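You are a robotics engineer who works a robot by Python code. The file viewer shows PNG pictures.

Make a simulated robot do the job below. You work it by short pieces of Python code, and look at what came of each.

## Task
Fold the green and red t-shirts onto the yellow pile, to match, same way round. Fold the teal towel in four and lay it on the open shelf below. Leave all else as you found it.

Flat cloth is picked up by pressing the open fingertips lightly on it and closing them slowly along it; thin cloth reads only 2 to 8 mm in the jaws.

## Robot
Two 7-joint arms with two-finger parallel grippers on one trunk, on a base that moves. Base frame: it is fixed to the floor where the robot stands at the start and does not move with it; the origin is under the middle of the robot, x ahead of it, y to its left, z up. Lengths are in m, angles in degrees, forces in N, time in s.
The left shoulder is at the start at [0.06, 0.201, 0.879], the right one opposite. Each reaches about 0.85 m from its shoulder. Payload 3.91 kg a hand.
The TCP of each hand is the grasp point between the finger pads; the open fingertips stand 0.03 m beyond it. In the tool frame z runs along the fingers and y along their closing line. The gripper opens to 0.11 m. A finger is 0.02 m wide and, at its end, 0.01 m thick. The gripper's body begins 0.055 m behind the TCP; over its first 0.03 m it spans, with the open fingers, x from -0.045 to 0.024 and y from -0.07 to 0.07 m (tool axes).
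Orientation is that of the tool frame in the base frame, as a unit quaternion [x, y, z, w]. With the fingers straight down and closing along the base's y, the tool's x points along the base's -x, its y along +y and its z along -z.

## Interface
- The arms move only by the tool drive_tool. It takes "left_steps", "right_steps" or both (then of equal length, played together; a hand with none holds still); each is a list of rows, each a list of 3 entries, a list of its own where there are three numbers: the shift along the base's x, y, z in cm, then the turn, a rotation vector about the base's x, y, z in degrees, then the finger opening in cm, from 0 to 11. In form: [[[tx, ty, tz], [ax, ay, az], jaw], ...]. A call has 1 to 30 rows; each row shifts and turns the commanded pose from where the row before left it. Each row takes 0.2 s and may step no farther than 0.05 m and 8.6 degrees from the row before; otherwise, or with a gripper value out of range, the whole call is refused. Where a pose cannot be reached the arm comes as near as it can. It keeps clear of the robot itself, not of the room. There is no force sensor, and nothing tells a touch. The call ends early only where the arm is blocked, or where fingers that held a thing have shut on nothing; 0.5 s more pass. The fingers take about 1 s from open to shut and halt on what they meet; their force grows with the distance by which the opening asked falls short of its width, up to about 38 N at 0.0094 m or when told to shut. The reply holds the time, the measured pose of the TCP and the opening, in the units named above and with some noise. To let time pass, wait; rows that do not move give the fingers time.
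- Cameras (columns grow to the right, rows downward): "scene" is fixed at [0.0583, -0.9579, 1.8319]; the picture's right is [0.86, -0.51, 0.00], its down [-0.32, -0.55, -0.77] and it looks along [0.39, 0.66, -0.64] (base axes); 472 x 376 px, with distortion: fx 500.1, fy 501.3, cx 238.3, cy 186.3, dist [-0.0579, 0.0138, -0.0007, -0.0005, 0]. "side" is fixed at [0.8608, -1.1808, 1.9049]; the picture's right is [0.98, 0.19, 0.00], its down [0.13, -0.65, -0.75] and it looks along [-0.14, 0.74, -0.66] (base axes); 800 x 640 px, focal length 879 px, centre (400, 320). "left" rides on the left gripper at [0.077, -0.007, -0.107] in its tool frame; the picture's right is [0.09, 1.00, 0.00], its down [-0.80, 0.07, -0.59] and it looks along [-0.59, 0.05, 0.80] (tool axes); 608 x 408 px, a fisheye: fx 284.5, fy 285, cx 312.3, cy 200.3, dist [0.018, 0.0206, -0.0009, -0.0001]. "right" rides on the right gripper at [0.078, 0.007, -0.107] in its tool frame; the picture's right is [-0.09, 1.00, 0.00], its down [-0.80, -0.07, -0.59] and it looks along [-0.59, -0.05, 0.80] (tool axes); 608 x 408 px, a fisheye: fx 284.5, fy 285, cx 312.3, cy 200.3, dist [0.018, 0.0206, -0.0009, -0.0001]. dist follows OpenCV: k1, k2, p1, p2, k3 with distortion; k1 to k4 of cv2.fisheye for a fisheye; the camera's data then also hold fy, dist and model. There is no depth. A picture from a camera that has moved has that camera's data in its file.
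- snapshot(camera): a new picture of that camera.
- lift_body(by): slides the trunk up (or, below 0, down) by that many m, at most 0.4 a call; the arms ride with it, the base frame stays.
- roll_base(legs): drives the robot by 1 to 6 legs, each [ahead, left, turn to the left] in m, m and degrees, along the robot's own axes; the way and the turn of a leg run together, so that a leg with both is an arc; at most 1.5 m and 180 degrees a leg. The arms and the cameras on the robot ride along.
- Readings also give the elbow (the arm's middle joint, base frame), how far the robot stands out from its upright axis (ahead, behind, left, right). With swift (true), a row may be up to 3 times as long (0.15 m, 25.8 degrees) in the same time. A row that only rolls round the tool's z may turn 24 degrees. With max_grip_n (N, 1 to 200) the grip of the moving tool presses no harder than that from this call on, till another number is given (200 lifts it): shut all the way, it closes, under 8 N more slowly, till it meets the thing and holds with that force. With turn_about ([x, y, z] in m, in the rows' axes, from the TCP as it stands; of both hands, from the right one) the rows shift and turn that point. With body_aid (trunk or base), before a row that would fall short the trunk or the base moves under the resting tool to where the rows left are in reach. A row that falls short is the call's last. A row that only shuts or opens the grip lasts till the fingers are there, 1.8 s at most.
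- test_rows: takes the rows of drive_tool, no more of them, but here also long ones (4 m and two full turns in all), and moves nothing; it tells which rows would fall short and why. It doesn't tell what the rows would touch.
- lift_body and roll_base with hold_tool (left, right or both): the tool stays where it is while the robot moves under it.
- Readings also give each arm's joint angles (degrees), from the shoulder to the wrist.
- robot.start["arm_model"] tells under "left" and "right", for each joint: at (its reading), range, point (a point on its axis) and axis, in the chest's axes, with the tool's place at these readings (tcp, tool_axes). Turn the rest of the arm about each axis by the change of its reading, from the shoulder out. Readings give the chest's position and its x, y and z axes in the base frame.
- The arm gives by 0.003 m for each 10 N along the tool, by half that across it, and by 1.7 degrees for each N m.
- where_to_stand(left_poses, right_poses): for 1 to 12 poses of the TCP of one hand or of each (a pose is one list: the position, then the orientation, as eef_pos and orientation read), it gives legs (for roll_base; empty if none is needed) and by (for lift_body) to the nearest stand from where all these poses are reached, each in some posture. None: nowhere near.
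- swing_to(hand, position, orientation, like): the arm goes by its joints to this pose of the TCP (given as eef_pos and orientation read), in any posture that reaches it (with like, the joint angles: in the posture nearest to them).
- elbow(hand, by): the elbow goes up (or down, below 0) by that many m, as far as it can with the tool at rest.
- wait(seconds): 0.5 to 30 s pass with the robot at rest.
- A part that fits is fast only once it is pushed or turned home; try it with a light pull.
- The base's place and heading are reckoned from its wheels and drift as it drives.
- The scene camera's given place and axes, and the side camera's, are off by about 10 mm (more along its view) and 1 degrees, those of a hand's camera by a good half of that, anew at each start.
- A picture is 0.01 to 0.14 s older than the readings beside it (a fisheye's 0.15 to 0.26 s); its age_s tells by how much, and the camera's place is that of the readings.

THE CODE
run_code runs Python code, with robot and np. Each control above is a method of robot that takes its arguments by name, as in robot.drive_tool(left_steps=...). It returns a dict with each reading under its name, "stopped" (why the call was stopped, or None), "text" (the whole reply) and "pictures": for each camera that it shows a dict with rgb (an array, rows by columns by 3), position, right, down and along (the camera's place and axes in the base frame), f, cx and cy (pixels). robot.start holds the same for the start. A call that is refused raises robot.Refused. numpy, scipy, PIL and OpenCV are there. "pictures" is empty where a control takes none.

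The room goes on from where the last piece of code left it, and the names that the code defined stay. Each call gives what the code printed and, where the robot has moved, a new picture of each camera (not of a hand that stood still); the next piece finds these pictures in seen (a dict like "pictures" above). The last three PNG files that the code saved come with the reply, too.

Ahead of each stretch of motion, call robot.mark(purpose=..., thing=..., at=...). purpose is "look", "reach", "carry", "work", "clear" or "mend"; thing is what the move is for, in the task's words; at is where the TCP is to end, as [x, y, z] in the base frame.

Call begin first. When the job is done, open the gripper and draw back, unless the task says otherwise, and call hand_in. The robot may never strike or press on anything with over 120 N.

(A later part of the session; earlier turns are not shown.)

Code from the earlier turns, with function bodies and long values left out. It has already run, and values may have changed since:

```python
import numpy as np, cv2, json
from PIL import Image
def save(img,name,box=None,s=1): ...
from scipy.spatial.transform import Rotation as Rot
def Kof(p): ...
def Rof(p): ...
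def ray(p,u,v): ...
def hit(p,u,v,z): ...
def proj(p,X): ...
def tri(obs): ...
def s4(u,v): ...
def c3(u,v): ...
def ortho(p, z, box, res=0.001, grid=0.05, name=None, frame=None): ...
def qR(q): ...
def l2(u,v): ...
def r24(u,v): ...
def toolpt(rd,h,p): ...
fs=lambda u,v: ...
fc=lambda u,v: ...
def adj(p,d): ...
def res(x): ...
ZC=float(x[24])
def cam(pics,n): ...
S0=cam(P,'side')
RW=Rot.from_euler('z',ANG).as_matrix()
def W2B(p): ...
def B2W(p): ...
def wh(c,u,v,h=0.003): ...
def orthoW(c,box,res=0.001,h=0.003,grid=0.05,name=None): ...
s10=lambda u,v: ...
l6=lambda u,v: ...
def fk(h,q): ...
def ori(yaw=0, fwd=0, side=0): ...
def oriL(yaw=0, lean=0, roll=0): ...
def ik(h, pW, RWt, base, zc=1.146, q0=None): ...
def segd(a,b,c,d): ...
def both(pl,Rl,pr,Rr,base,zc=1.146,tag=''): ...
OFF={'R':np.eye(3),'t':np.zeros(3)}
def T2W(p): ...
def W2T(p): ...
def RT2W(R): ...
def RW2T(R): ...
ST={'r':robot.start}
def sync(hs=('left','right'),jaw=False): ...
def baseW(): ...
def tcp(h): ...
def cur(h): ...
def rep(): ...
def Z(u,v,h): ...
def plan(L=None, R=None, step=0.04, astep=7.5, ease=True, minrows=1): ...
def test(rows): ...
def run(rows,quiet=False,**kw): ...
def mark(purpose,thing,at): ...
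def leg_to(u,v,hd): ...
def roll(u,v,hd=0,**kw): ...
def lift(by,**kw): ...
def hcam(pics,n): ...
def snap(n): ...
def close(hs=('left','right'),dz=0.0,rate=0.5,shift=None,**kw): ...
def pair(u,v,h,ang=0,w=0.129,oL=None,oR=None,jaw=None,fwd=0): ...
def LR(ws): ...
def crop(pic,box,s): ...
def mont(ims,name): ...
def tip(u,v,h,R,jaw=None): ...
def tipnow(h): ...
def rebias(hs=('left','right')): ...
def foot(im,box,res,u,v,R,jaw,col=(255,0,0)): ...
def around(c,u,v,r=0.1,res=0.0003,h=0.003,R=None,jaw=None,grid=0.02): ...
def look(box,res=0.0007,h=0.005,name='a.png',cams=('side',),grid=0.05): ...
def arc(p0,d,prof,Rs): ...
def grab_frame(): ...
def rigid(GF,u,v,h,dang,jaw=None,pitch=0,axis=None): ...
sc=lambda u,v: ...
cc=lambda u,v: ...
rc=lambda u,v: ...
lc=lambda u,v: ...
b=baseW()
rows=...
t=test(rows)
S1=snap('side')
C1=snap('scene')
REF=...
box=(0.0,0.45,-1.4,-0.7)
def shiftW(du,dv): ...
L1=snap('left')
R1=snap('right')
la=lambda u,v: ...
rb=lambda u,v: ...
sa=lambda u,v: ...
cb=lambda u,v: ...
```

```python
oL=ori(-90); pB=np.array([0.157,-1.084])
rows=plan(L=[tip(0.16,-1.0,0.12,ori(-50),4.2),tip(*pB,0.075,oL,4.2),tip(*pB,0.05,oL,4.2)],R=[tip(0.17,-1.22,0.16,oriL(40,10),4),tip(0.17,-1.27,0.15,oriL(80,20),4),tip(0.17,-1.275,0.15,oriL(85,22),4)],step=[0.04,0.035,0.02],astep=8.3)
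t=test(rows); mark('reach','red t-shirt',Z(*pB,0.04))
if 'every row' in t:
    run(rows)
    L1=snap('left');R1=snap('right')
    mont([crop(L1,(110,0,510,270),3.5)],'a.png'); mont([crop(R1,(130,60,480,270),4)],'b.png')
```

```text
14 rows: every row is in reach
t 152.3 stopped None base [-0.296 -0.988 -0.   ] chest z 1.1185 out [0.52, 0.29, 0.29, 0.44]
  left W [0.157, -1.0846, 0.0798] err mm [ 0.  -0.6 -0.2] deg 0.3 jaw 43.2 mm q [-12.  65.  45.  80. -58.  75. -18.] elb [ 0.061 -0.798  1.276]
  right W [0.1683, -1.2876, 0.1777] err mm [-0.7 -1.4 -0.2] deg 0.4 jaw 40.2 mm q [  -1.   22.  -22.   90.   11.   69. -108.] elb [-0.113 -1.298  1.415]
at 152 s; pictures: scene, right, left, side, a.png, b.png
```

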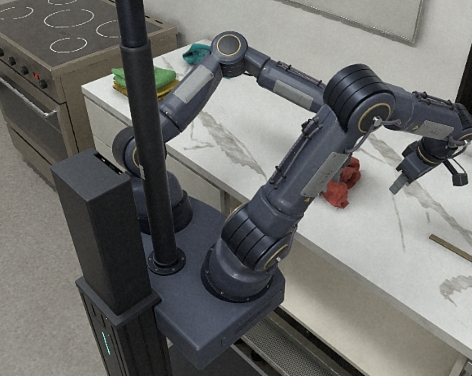

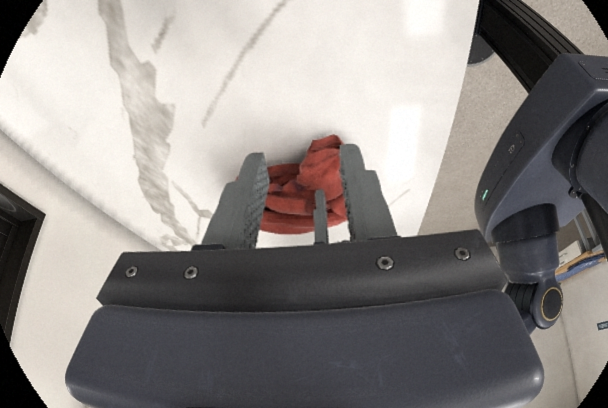

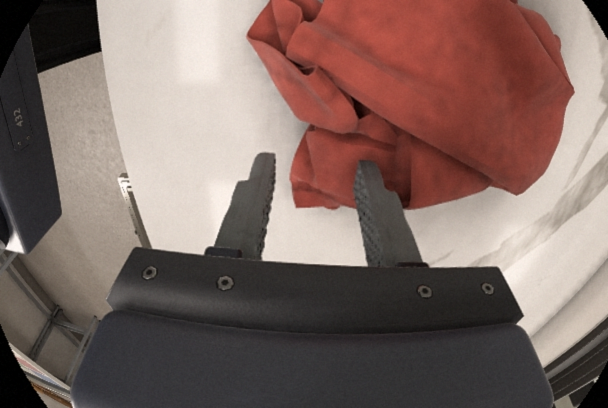

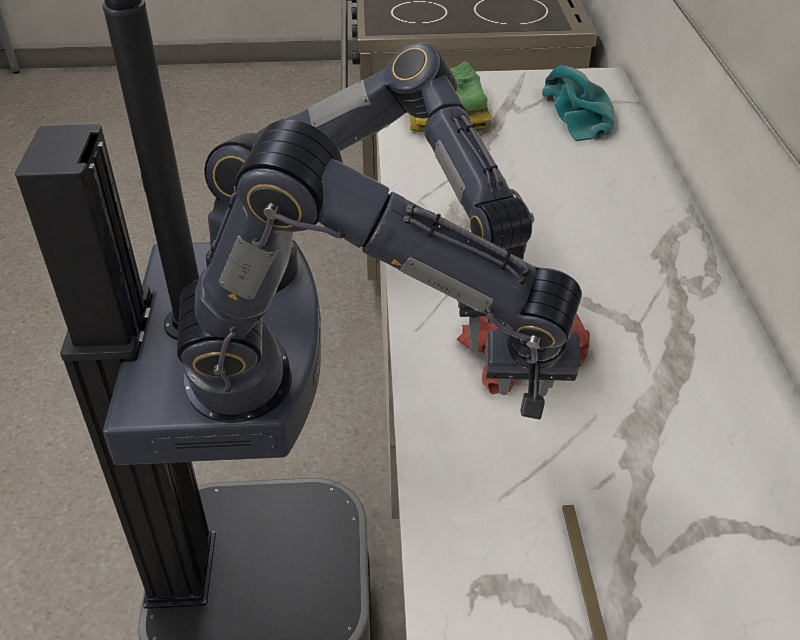

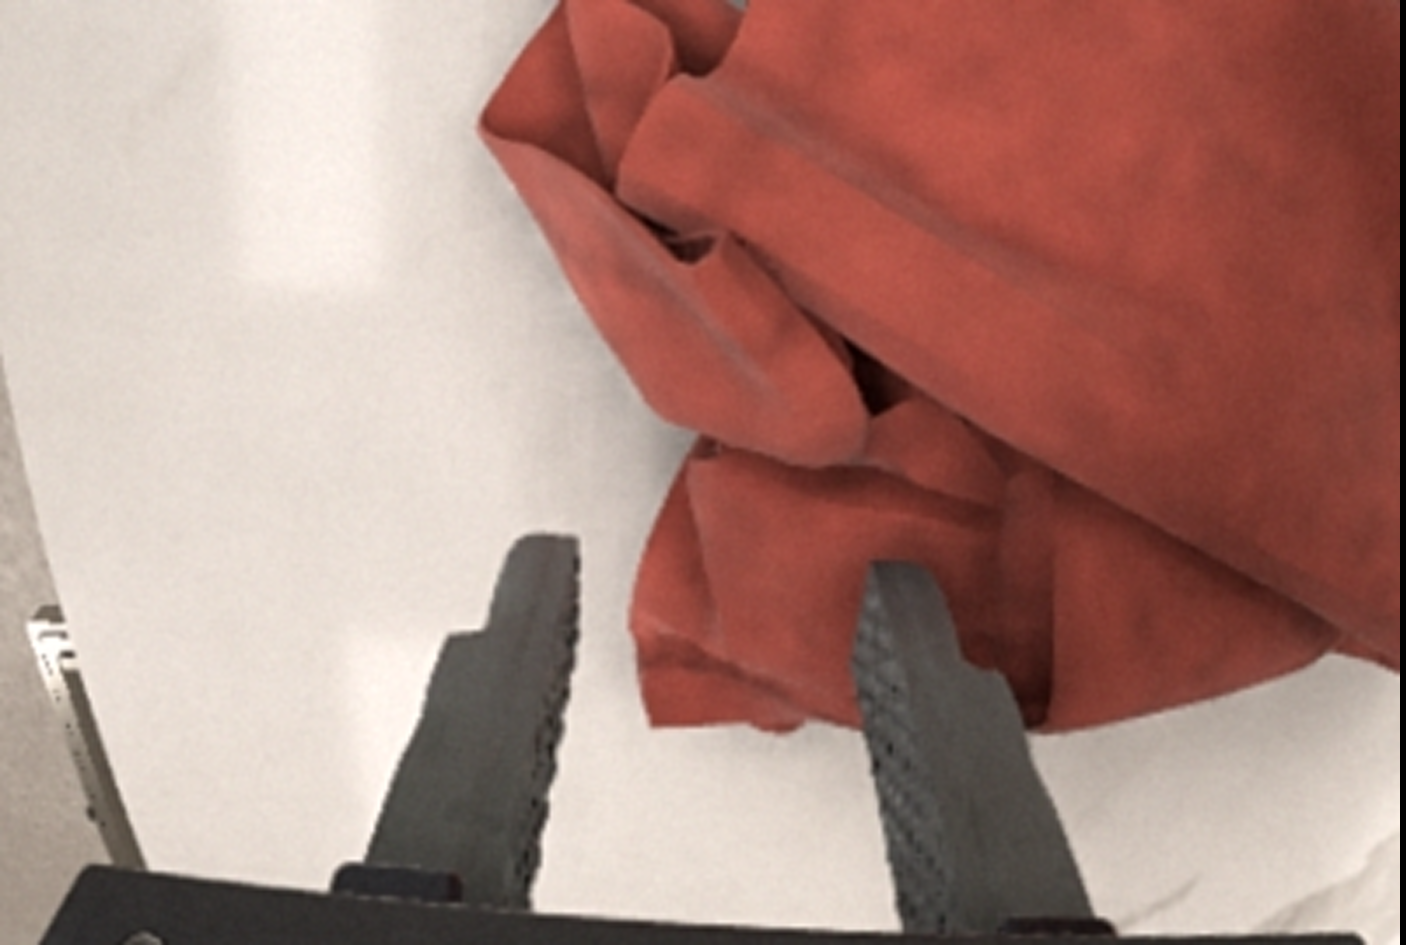

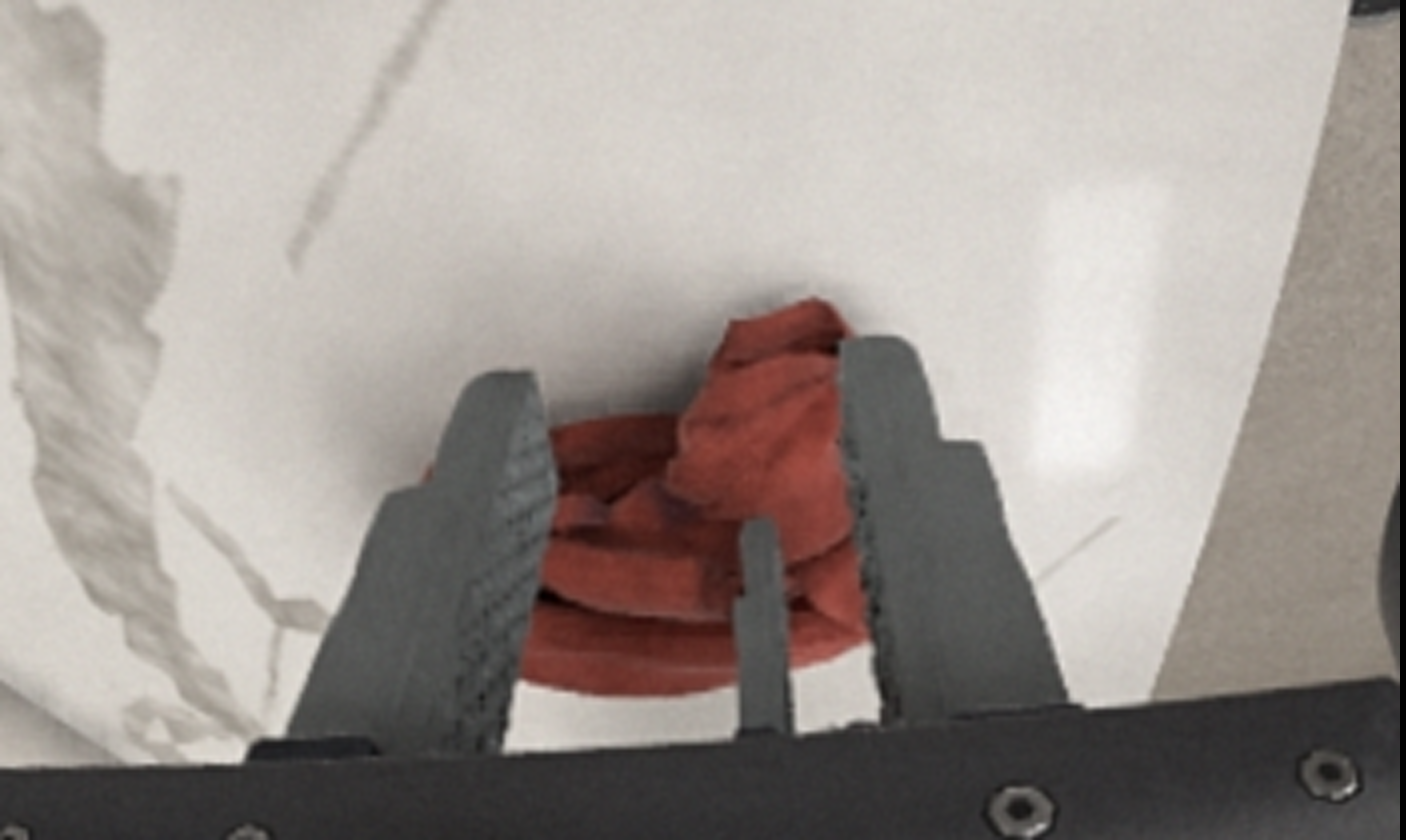

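```python
rows=plan(L=[tip(0.159,-1.082,0.022,oL),tip(0.159,-1.082,0.008,oL)],step=[0.02,0.01])
run(rows,quiet=True)
close(('left',),shift={'left':[0.012,0,0]},rate=0.6)
if ST['r']['left_gripper_width']>0.001:
    rows=plan(L=[tip(0.165,-1.085,0.06,oL),tip(0.13,-1.06,0.15,oL),tip(0.11,-1.0,0.22,oL)],step=0.035)
    t=test(rows); mark('work','red t-shirt',Z(0.11,-1.0,0.25)); run(rows)
    mont([crop(snap('side'),(400,170,620,410),4)],'a.png')
```

```text
t 155.7 stopped None base [-0.296 -0.988 -0.   ] chest z 1.1182 out [0.52, 0.29, 0.29, 0.44]
  left W [0.1709, -1.0827, 0.0404] err mm [-0.1 -0.7  2.4] deg 0.4 jaw 7.0 mm q [-11.  69.  43.  79. -61.  72. -19.] elb [ 0.071 -0.802  1.252]
  right W [0.1682, -1.2874, 0.1778] err mm [-0.8 -1.2 -0.1] deg 0.4 jaw 40.2 mm q [  -1.   22.  -22.   90.   11.   69. -108.] elb [-0.113 -1.297  1.414]
9 rows: every row is in reach
t 158.4 stopped None base [-0.296 -0.988 -0.   ] chest z 1.1175 out [0.52, 0.29, 0.35, 0.44]
  left W [0.1102, -1.0004, 0.2506] err mm [ 0.2 -0.4  0.6] deg 0.3 jaw 3.5 mm q [ -4.  41.  58.  86. -44.  91. -23.] elb [-0.016 -0.714  1.361]
  right W [0.1686, -1.2869, 0.1781] err mm [-0.4 -0.7  0.2] deg 0.3 jaw 40.2 mm q [  -1.   22.  -22.   90.   11.   69. -108.] elb [-0.113 -1.297  1.414]
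at 159 s; pictures: scene, left, side, a.png
```

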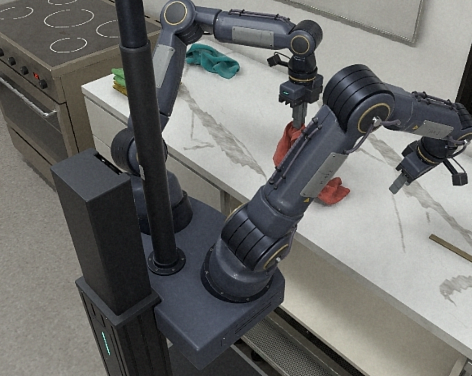

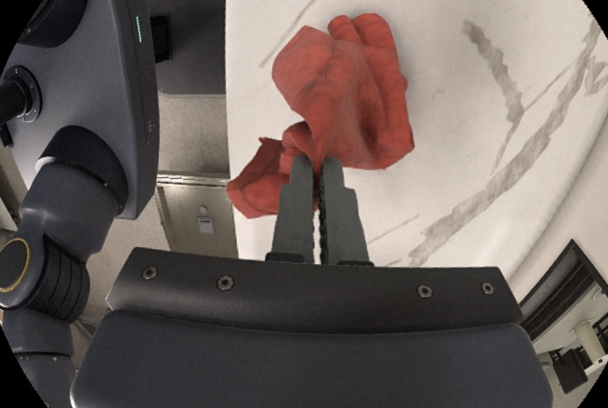

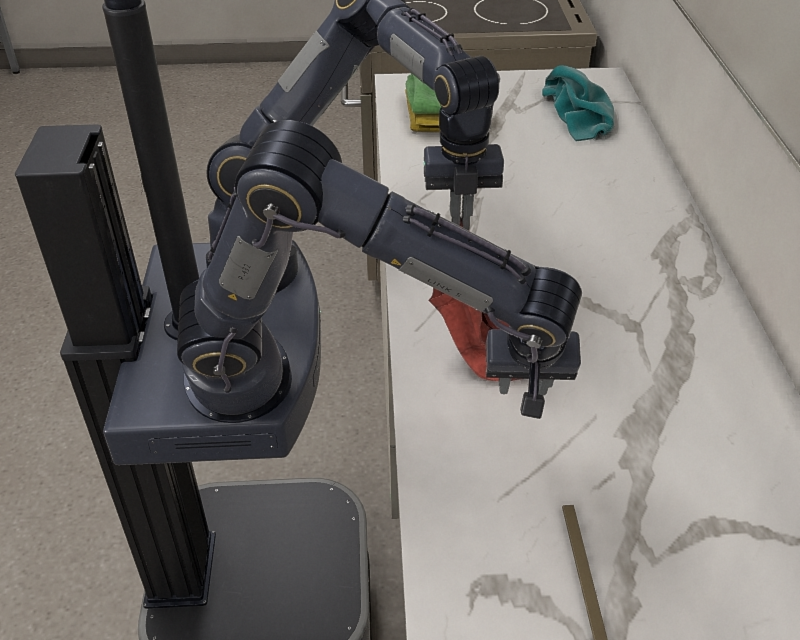

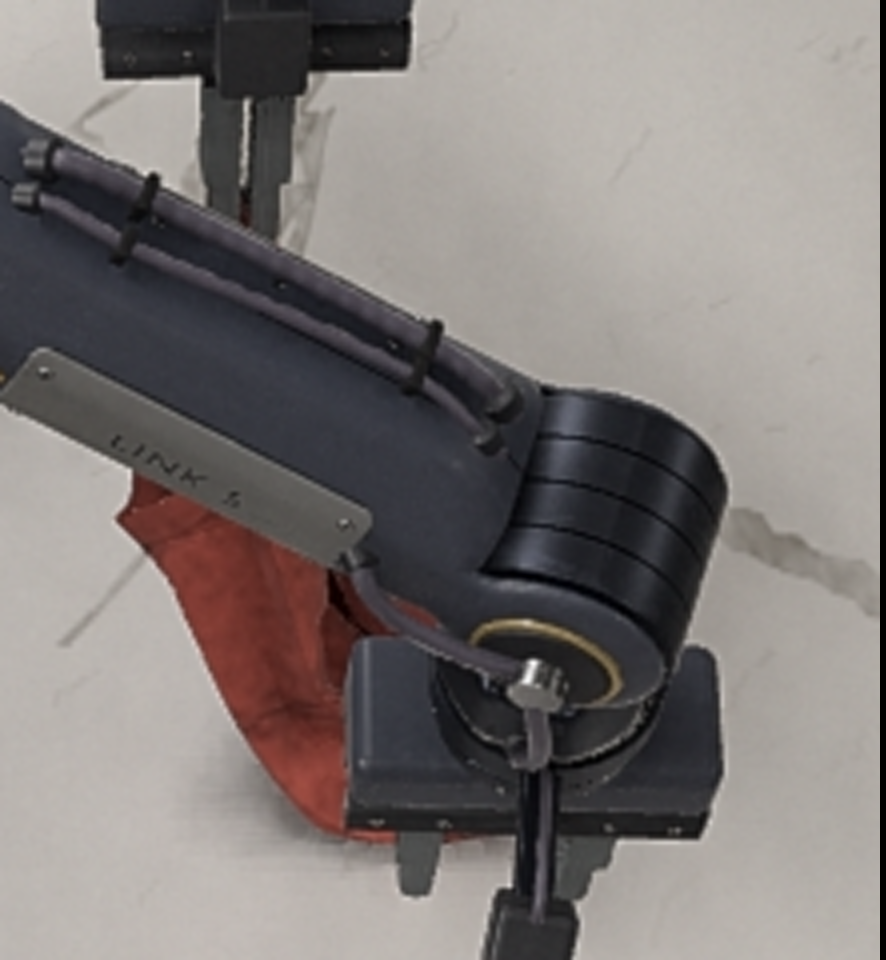

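```python
R1=snap('right');L1=snap('left');C1=snap('scene');S1=snap('side')
mont([crop(R1,(170,90,450,270),4.5)],'b.png'); mont([crop(L1,(200,0,440,240),4),crop(C1,(265,110,365,220),7)],'a.png')
```

```text
at 162 s; pictures: b.png, a.png
```

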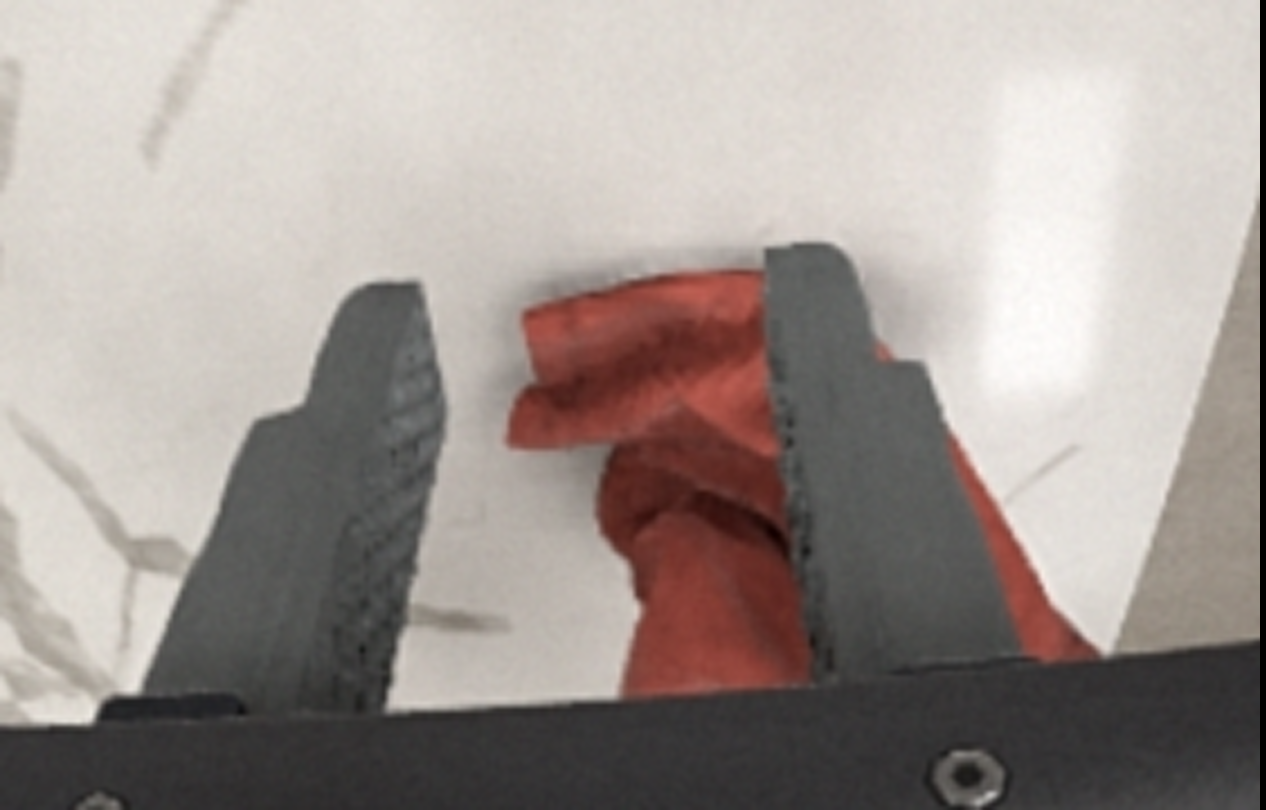

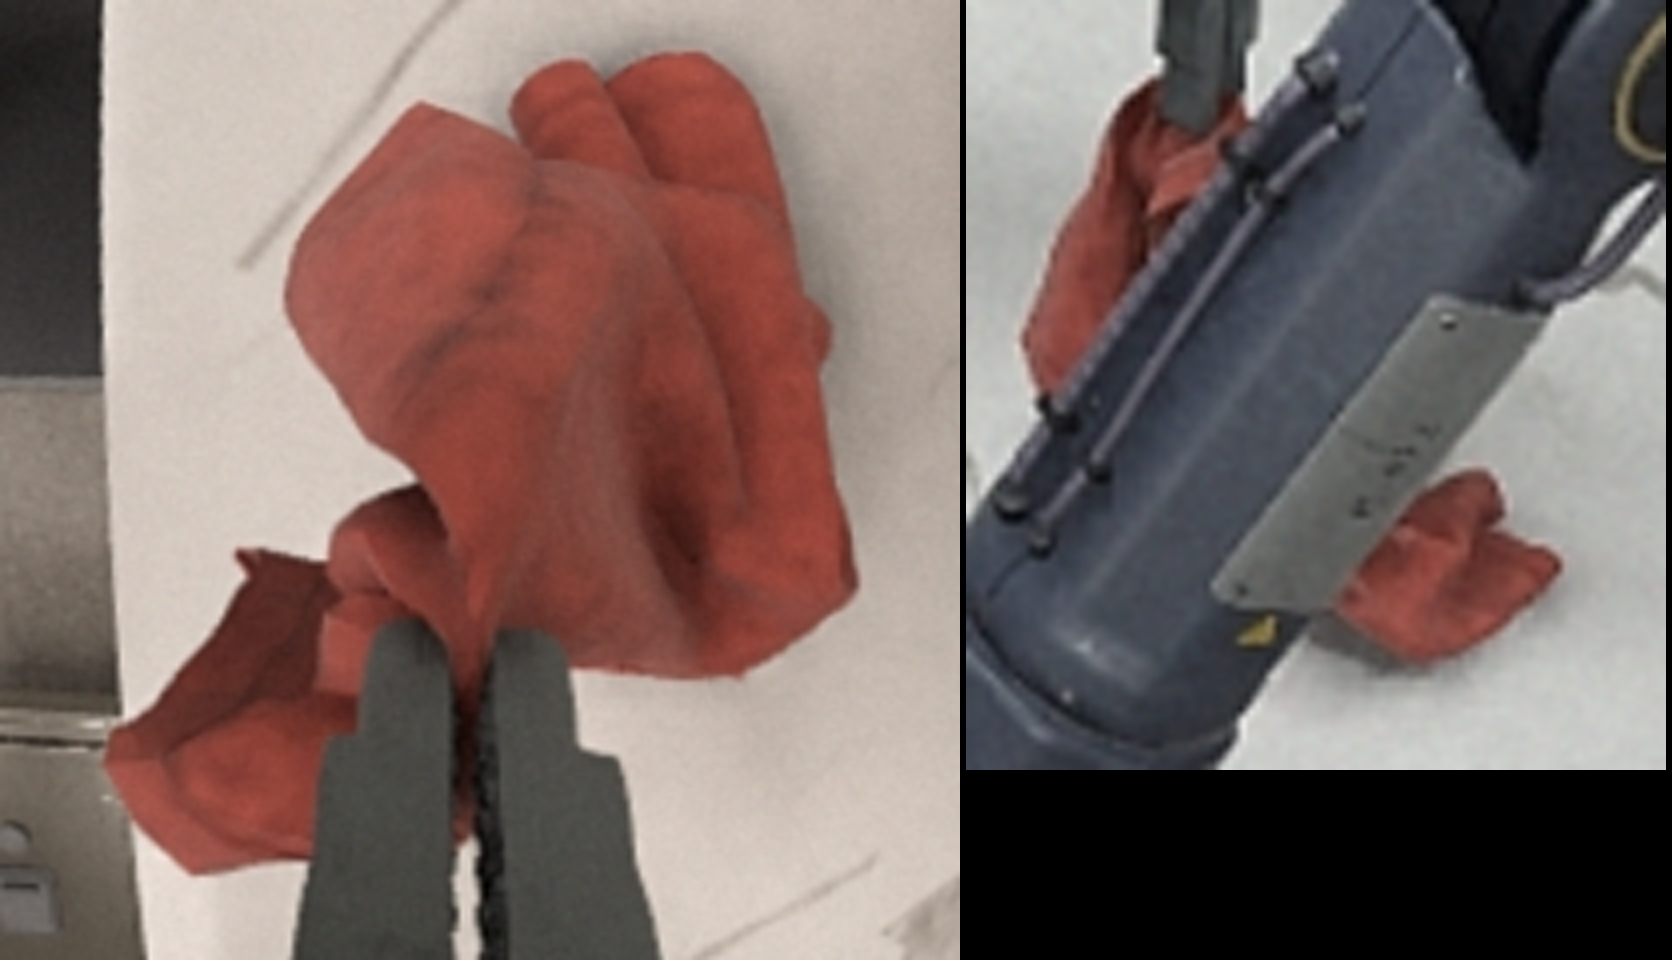

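```python
rc=lambda u,v:(170+u/4.5,90+v/4.5); cc=lambda u,v:(265+(u-966)/7,110+v/7); sc=lambda u,v:(400+u/4,170+v/4)
for nm,o in [('tip',[(R1,*rc(525,315)),(C1,*cc(1562,565))]),('low corner',[(R1,*rc(507,443)),(C1,*cc(1485,472))]),('edge',[(R1,*rc(765,272)),(C1,*cc(1430,660))]),('neck',[(S1,*sc(118,517)),(L1,200+107/4,765/4)])]:
    X,e_=tri(o); print(nm,B2W(X)-[0,0,ZC],e_)
mont([orthoW(c,(0.05,0.3,-1.2,-0.97),0.0005,0.008,0.02) for c in(R1,C1,S1)],'a.png')
```

```text
tip [ 0.221 -1.117  0.011] [0.0001, 0.0001]
low corner [ 0.241 -1.062  0.016] [0.0, 0.0]
edge [ 0.15  -1.107 -0.002] [0.0009, 0.0009]
neck [ 0.048 -1.074  0.146] [0.0106, 0.0106]
at 162 s; pictures: a.png
```

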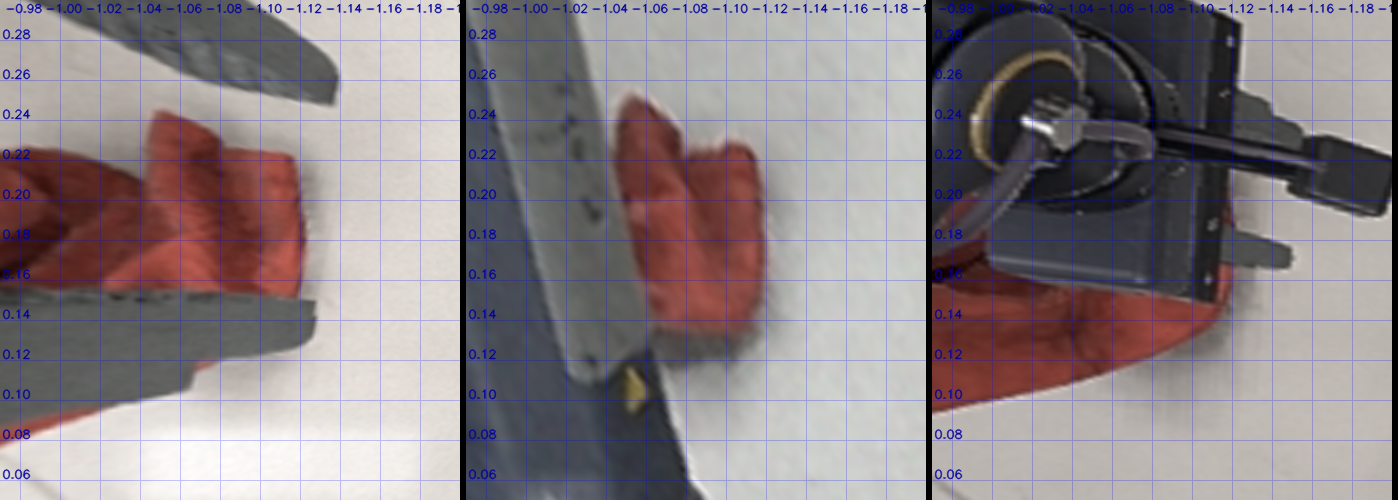

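```python
oR=oriL(0,-8); pS=np.array([0.198,-1.105])
rows=plan(R=[tip(0.21,-1.19,0.10,oriL(35,5),3.6),tip(0.20,-1.115,0.055,oR,3.6),tip(*pS,0.035,oR,3.6)],step=[0.04,0.035,0.02],astep=8.3)
t=test(rows); mark('reach','red t-shirt',Z(*pS,0.035))
if 'every row' in t:
    run(rows); R1=snap('right')
    mont([around(R1,*pS,R=oR,jaw=3.6,h=0.01),crop(snap('side'),(400,200,600,410),3.2)],'a.png')
```

```text
13 rows: every row is in reach
t 165.3 stopped None base [-0.296 -0.988 -0.   ] chest z 1.1186 out [0.57, 0.29, 0.35, 0.3]
  left W [0.1105, -0.9993, 0.2508] err mm [0.5 0.7 0.8] deg 0.3 jaw 3.5 mm q [ -3.  41.  58.  86. -44.  91. -23.] elb [-0.017 -0.714  1.362]
  right W [0.2021, -1.1059, 0.0648] err mm [-0.1 -0.9  0. ] deg 0.2 jaw 37.1 mm q [-37.  53. -41.  86.  15.  61.  -0.] elb [-0.021 -1.106  1.364]
at 165 s; pictures: scene, right, side, a.png
```

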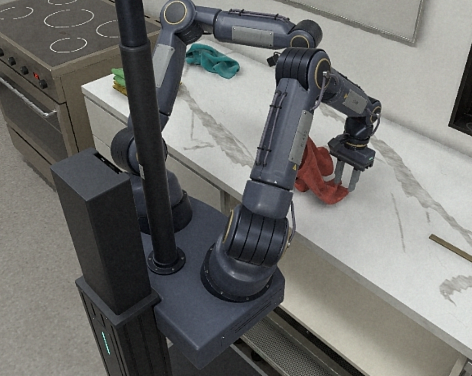

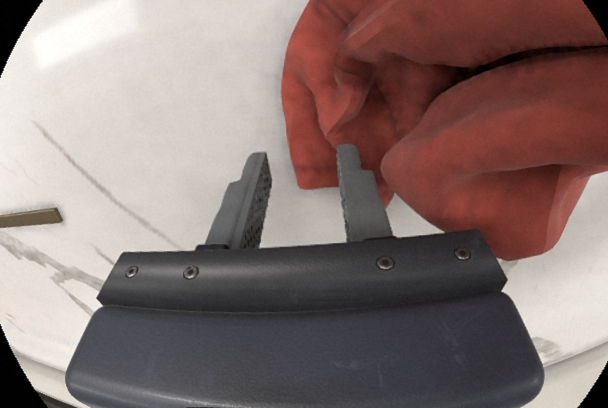

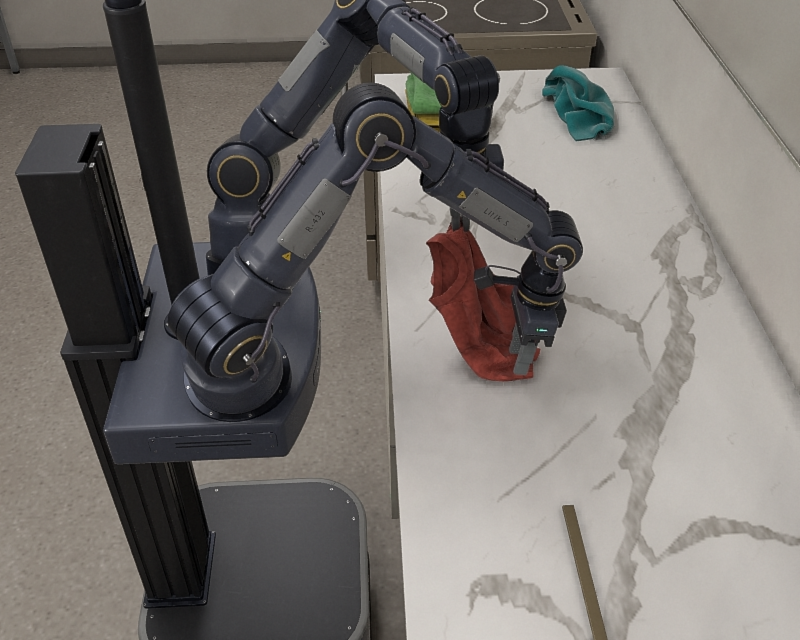

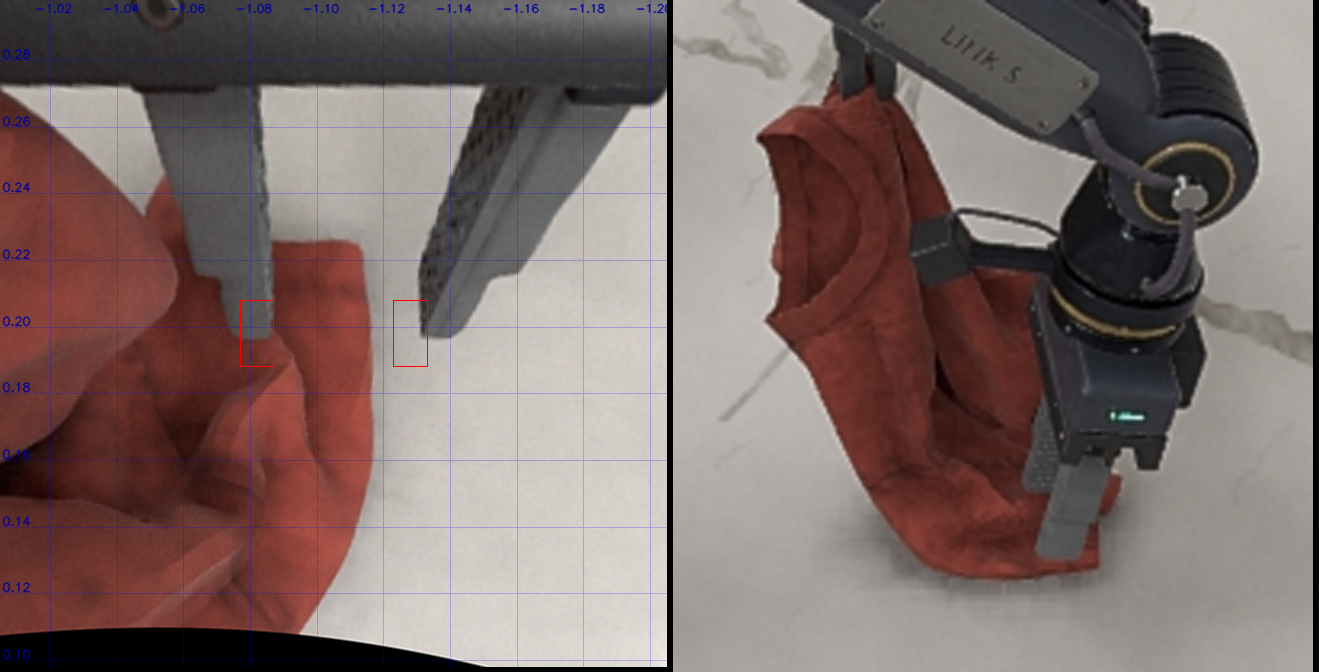

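```python
pS=np.array([0.204,-1.099])
rows=plan(R=[tip(*pS,0.012,oR),tip(*pS,0.0022,oR)],step=[0.018,0.007])
run(rows,quiet=True)
close(('right',),shift={'right':[0,0.012,0]},rate=0.6)
```

```text
t 168.2 stopped None base [-0.296 -0.988 -0.   ] chest z 1.1186 out [0.58, 0.29, 0.35, 0.3]
  left W [0.1103, -0.9994, 0.2508] err mm [0.3 0.6 0.8] deg 0.3 jaw 3.5 mm q [ -3.  41.  58.  86. -44.  91. -23.] elb [-0.016 -0.714  1.362]
  right W [0.208, -1.0891, 0.0348] err mm [-0.1 -2.1  2.8] deg 0.3 jaw 3.4 mm q [-36.  58. -38.  84.  16.  58.   1.] elb [-0.007 -1.095  1.346]
at 168 s; pictures: scene, right, side
```

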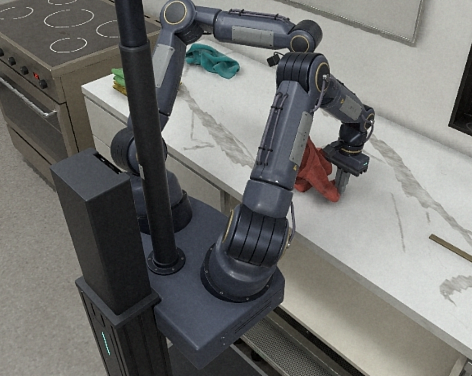

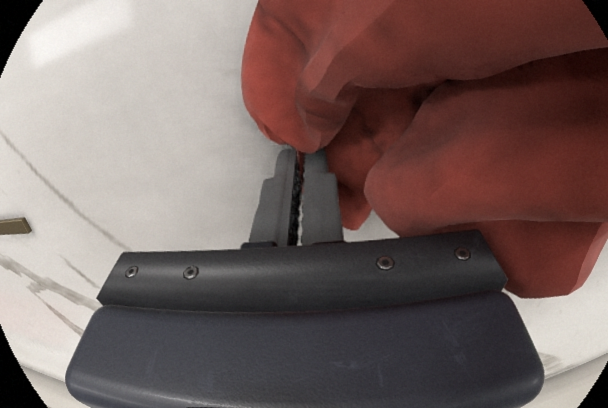

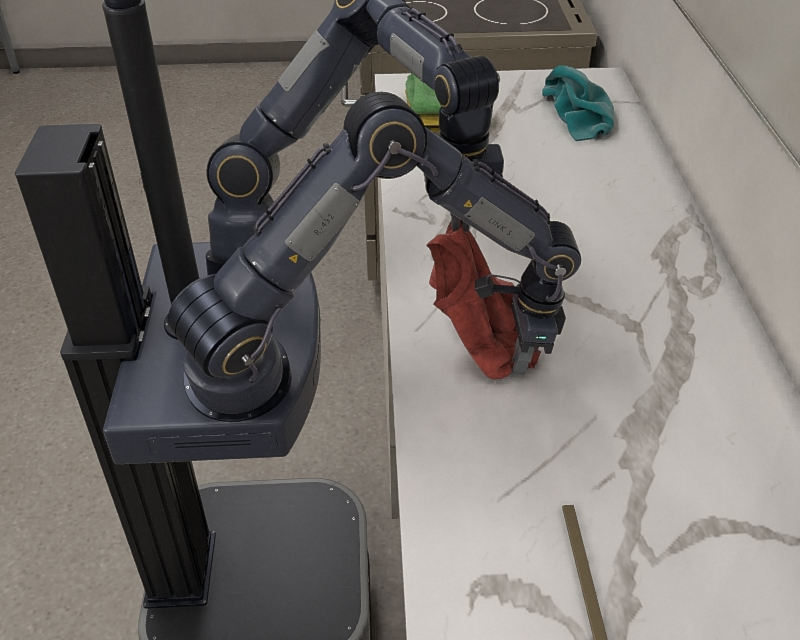

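```python
Lw=[tip(0.11,-0.96,0.24,oL),tip(0.09,-0.90,0.30,oL),tip(0.04,-0.85,0.38,oL),tip(-0.03,-0.83,0.42,oL)]
Rw=[tip(0.20,-1.125,0.07,oriL(-20,-4)),tip(0.14,-1.16,0.19,oriL(-55,0)),tip(0.055,-1.155,0.32,oriL(-85,0)),tip(-0.03,-1.145,0.37,oriL(-90,0))]
for a,b_ in zip(Lw,Rw): print(np.linalg.norm(a[0]-b_[0]))
rows=plan(L=Lw,R=Rw,step=0.04,astep=8.3)
t=test(rows); mark('work','red t-shirt',Lw[-1][0])
if 'every row' in t:
    run(rows)
    mont([crop(snap('side'),(290,0,490,440),2.3),crop(snap('scene'),(170,20,350,290),3.7)],'a.png')
```

```text
0.2546456260218202
0.286705423736629
0.3112073263919088
0.31894356867634127
15 rows: every row is in reach
t 171.9 stopped None base [-0.296 -0.988 -0.   ] chest z 1.1179 out [0.32, 0.29, 0.35, 0.3]
  left W [-0.0314, -0.83, 0.4509] err mm [-1.4  0.   0.9] deg 0.2 jaw 3.5 mm q [ 34. -11.  63.  81.  -8. 113. -65.] elb [-0.292 -0.709  1.442]
  right W [-0.0322, -1.1456, 0.4018] err mm [-2.2 -0.6  1.8] deg 0.2 jaw 3.4 mm q [-118.   36. -122.   93.   11.  105.   85.] elb [-0.333 -1.119  1.434]
at 173 s; pictures: scene, right, left, side, a.png
```

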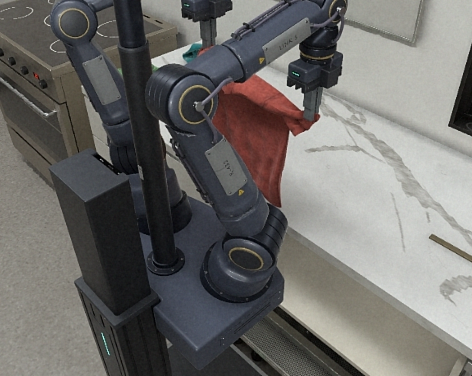

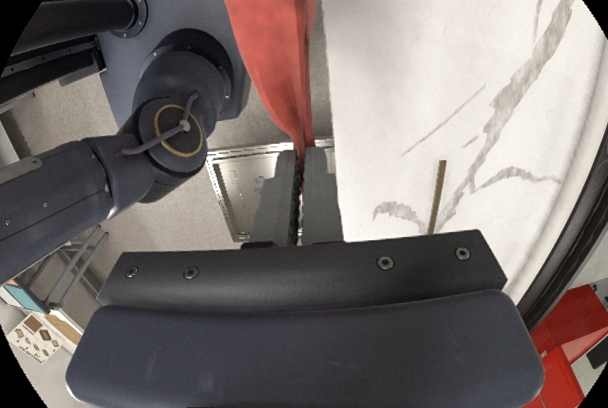

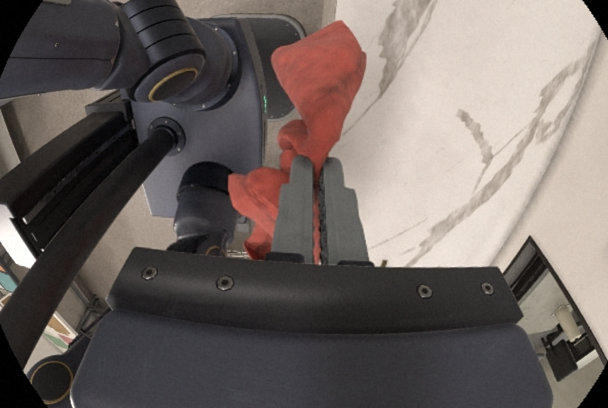

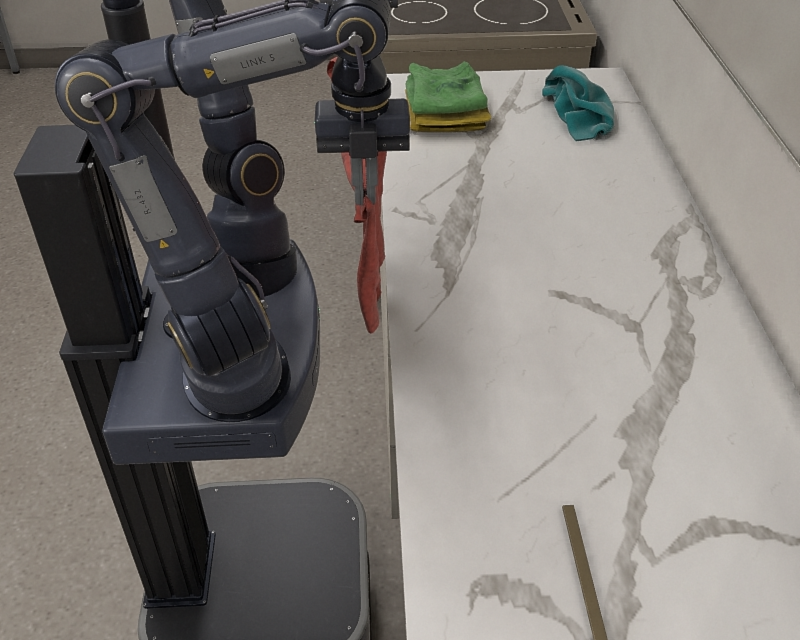

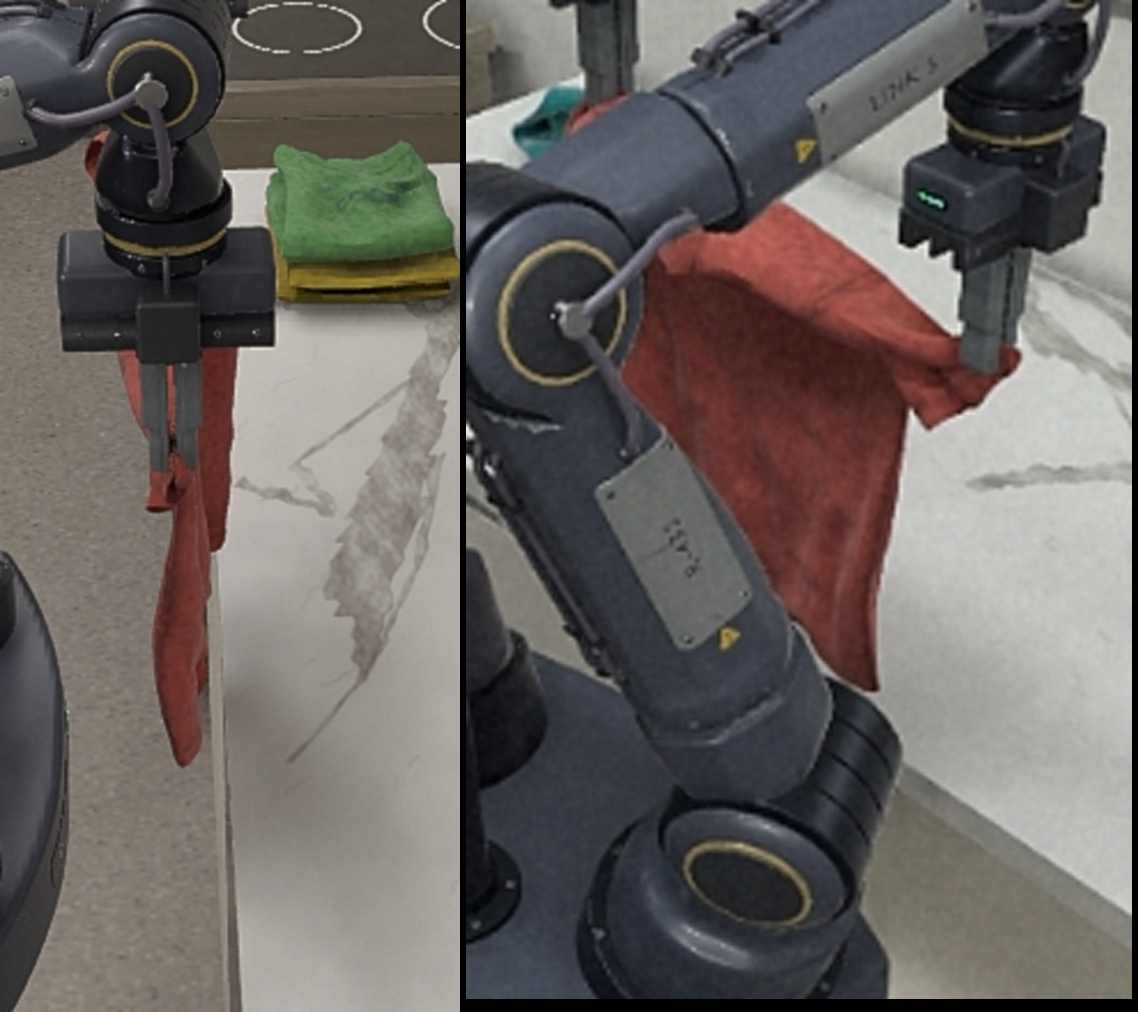

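```python
def pr(u,v,h,th,ang=0,fwd=0,w=0.318,jaw=None):
    Rz=Rot.from_euler('z',ang,degrees=True).as_matrix(); d=Rz@np.array([-0.062*np.cos(np.radians(th)),-w,-0.062*np.sin(np.radians(th))])
    return tip(u,v,h,ori(-90+ang,fwd),jaw),tip(u+d[0],v+d[1],max(h+d[2],0.011),ori(-90+ang,fwd*0.3),jaw)
ws=[pr(-0.025,-0.82,0.29,88),pr(0.05,-0.805,0.21,70),pr(0.21,-0.775,0.18,40,2),pr(0.365,-0.75,0.165,25,2,8),pr(0.398,-0.79,0.095,14,0,13),pr(0.422,-0.855,0.014,0,-3,15)]
rows=plan(**LR(ws),step=[0.04,0.04,0.035,0.035,0.025,0.022])
t=test(rows); mark('work','red t-shirt',ws[-1][0][0])
if 'every row' in t:
    run(rows); look((-0.05,0.55,-1.27,-0.62),0.0008,cams=('side','scene'),h=0.005)
```

```text
25 rows: every row is in reach
t 181.0 stopped None base [-0.296 -0.988 -0.   ] chest z 1.1184 out [0.76, 0.29, 0.35, 0.3]
  left W [0.4152, -0.8534, 0.0467] err mm [1.  1.6 3.7] deg 0.3 jaw 3.5 mm q [  5.  72.  36.  44. -62.  67. -66.] elb [ 0.08  -0.724  1.209]
  right W [0.3412, -1.1677, 0.0473] err mm [0.1 1.6 3.3] deg 0.3 jaw 3.4 mm q [-28.  71. -60.  61.  40.  64.  76.] elb [ 0.042 -1.086  1.275]
at 181 s; pictures: scene, right, left, side, a.png
```

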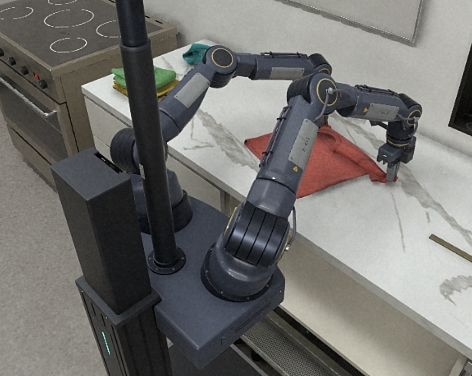

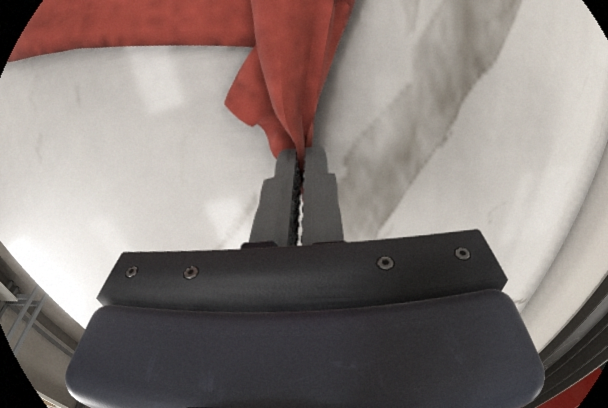

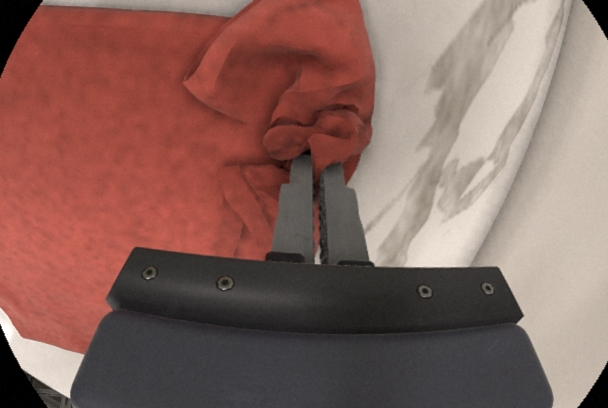

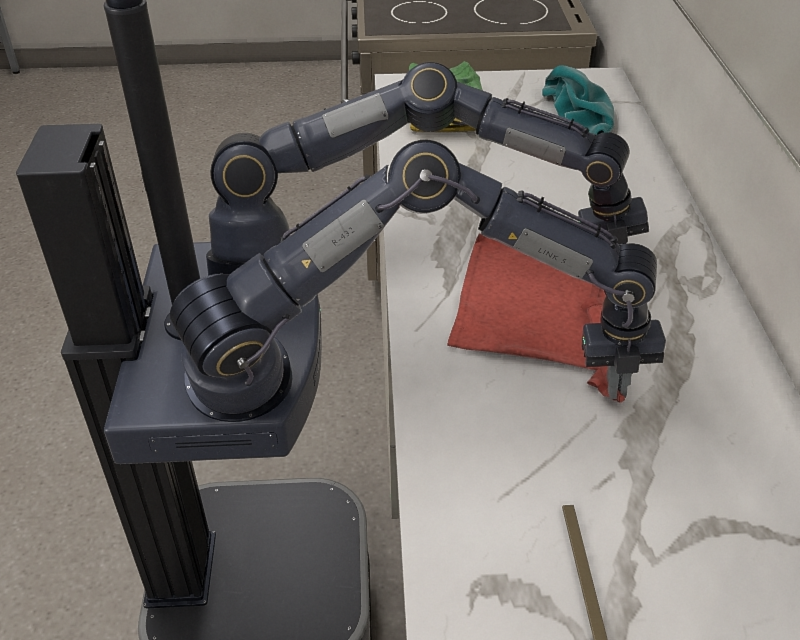

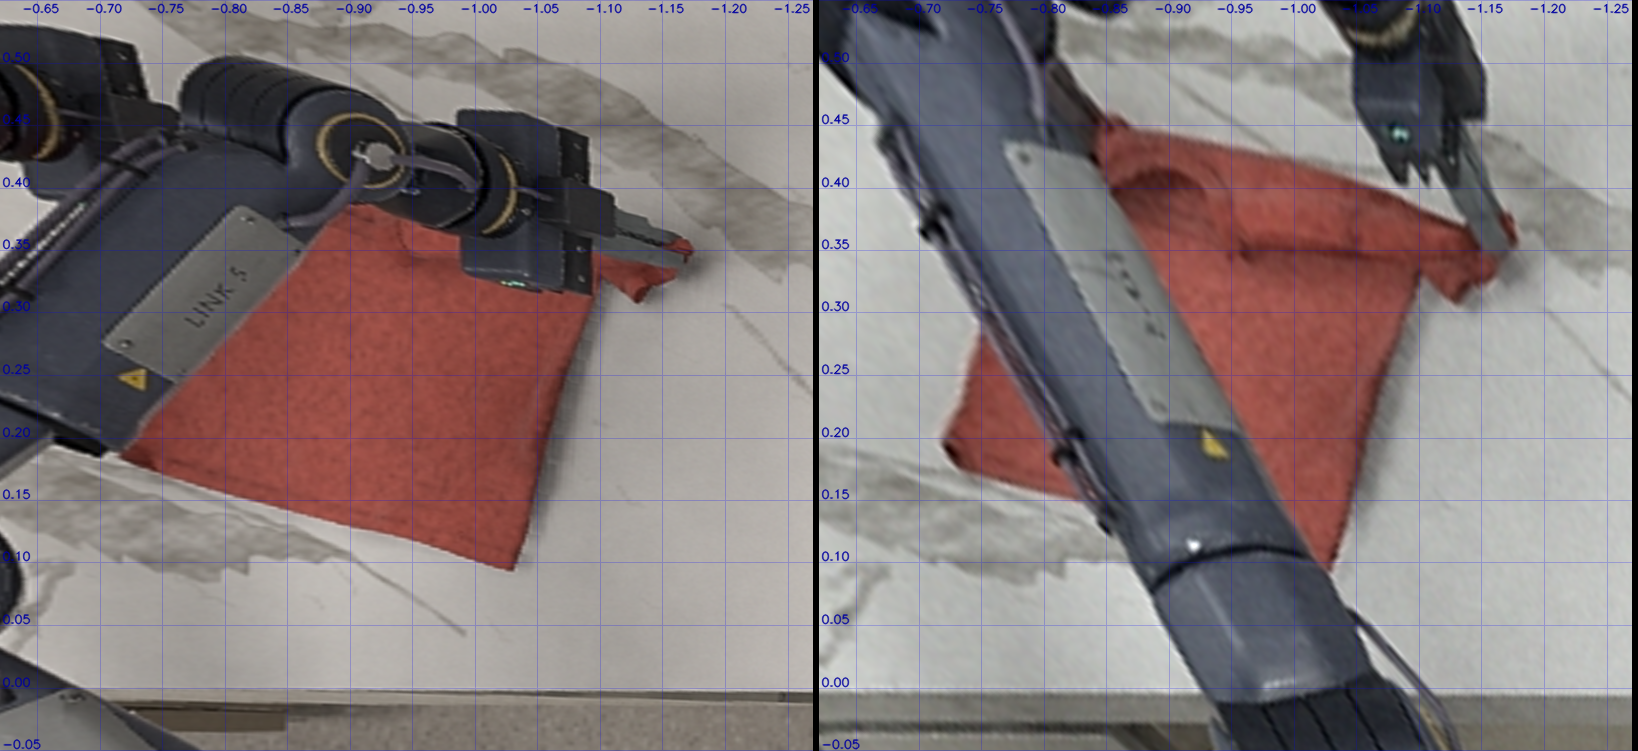

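```python
rows=plan(L=[tip(0.426,-0.855,0.02,ori(-93,15),2.0),tip(0.432,-0.855,0.03,ori(-93,15),4.5),tip(0.425,-0.85,0.085,ori(-85,15),4.5),tip(0.38,-0.80,0.14,ori(-50,15),4.0)],step=[0.006,0.01,0.03,0.04],ease=False,astep=8.3)
t=test(rows); mark('reach','red t-shirt',Z(0.38,-0.8,0.17))
if 'every row' in t:
    run(rows); look((0.05,0.6,-1.2,-0.62),0.0008,cams=('left','scene'),h=0.008)
    mont([crop(snap('left'),(60,0,500,270),3.2)],'b.png')
```

```text
9 rows: every row is in reach
t 184.5 stopped None base [-0.296 -0.988 -0.   ] chest z 1.1182 out [0.71, 0.29, 0.39, 0.3]
  left W [0.3723, -0.8005, 0.169] err mm [ 0.1 -0.5 -0. ] deg 0.3 jaw 38.9 mm q [  9.  53.  36.  55. -54.  73. -26.] elb [ 0.028 -0.68   1.294]
  right W [0.3406, -1.1703, 0.0445] err mm [-0.4 -1.   0.5] deg 0.3 jaw 3.4 mm q [-28.  71. -60.  61.  40.  64.  75.] elb [ 0.044 -1.088  1.274]
at 184 s; pictures: scene, left, side, a.png, b.png
```

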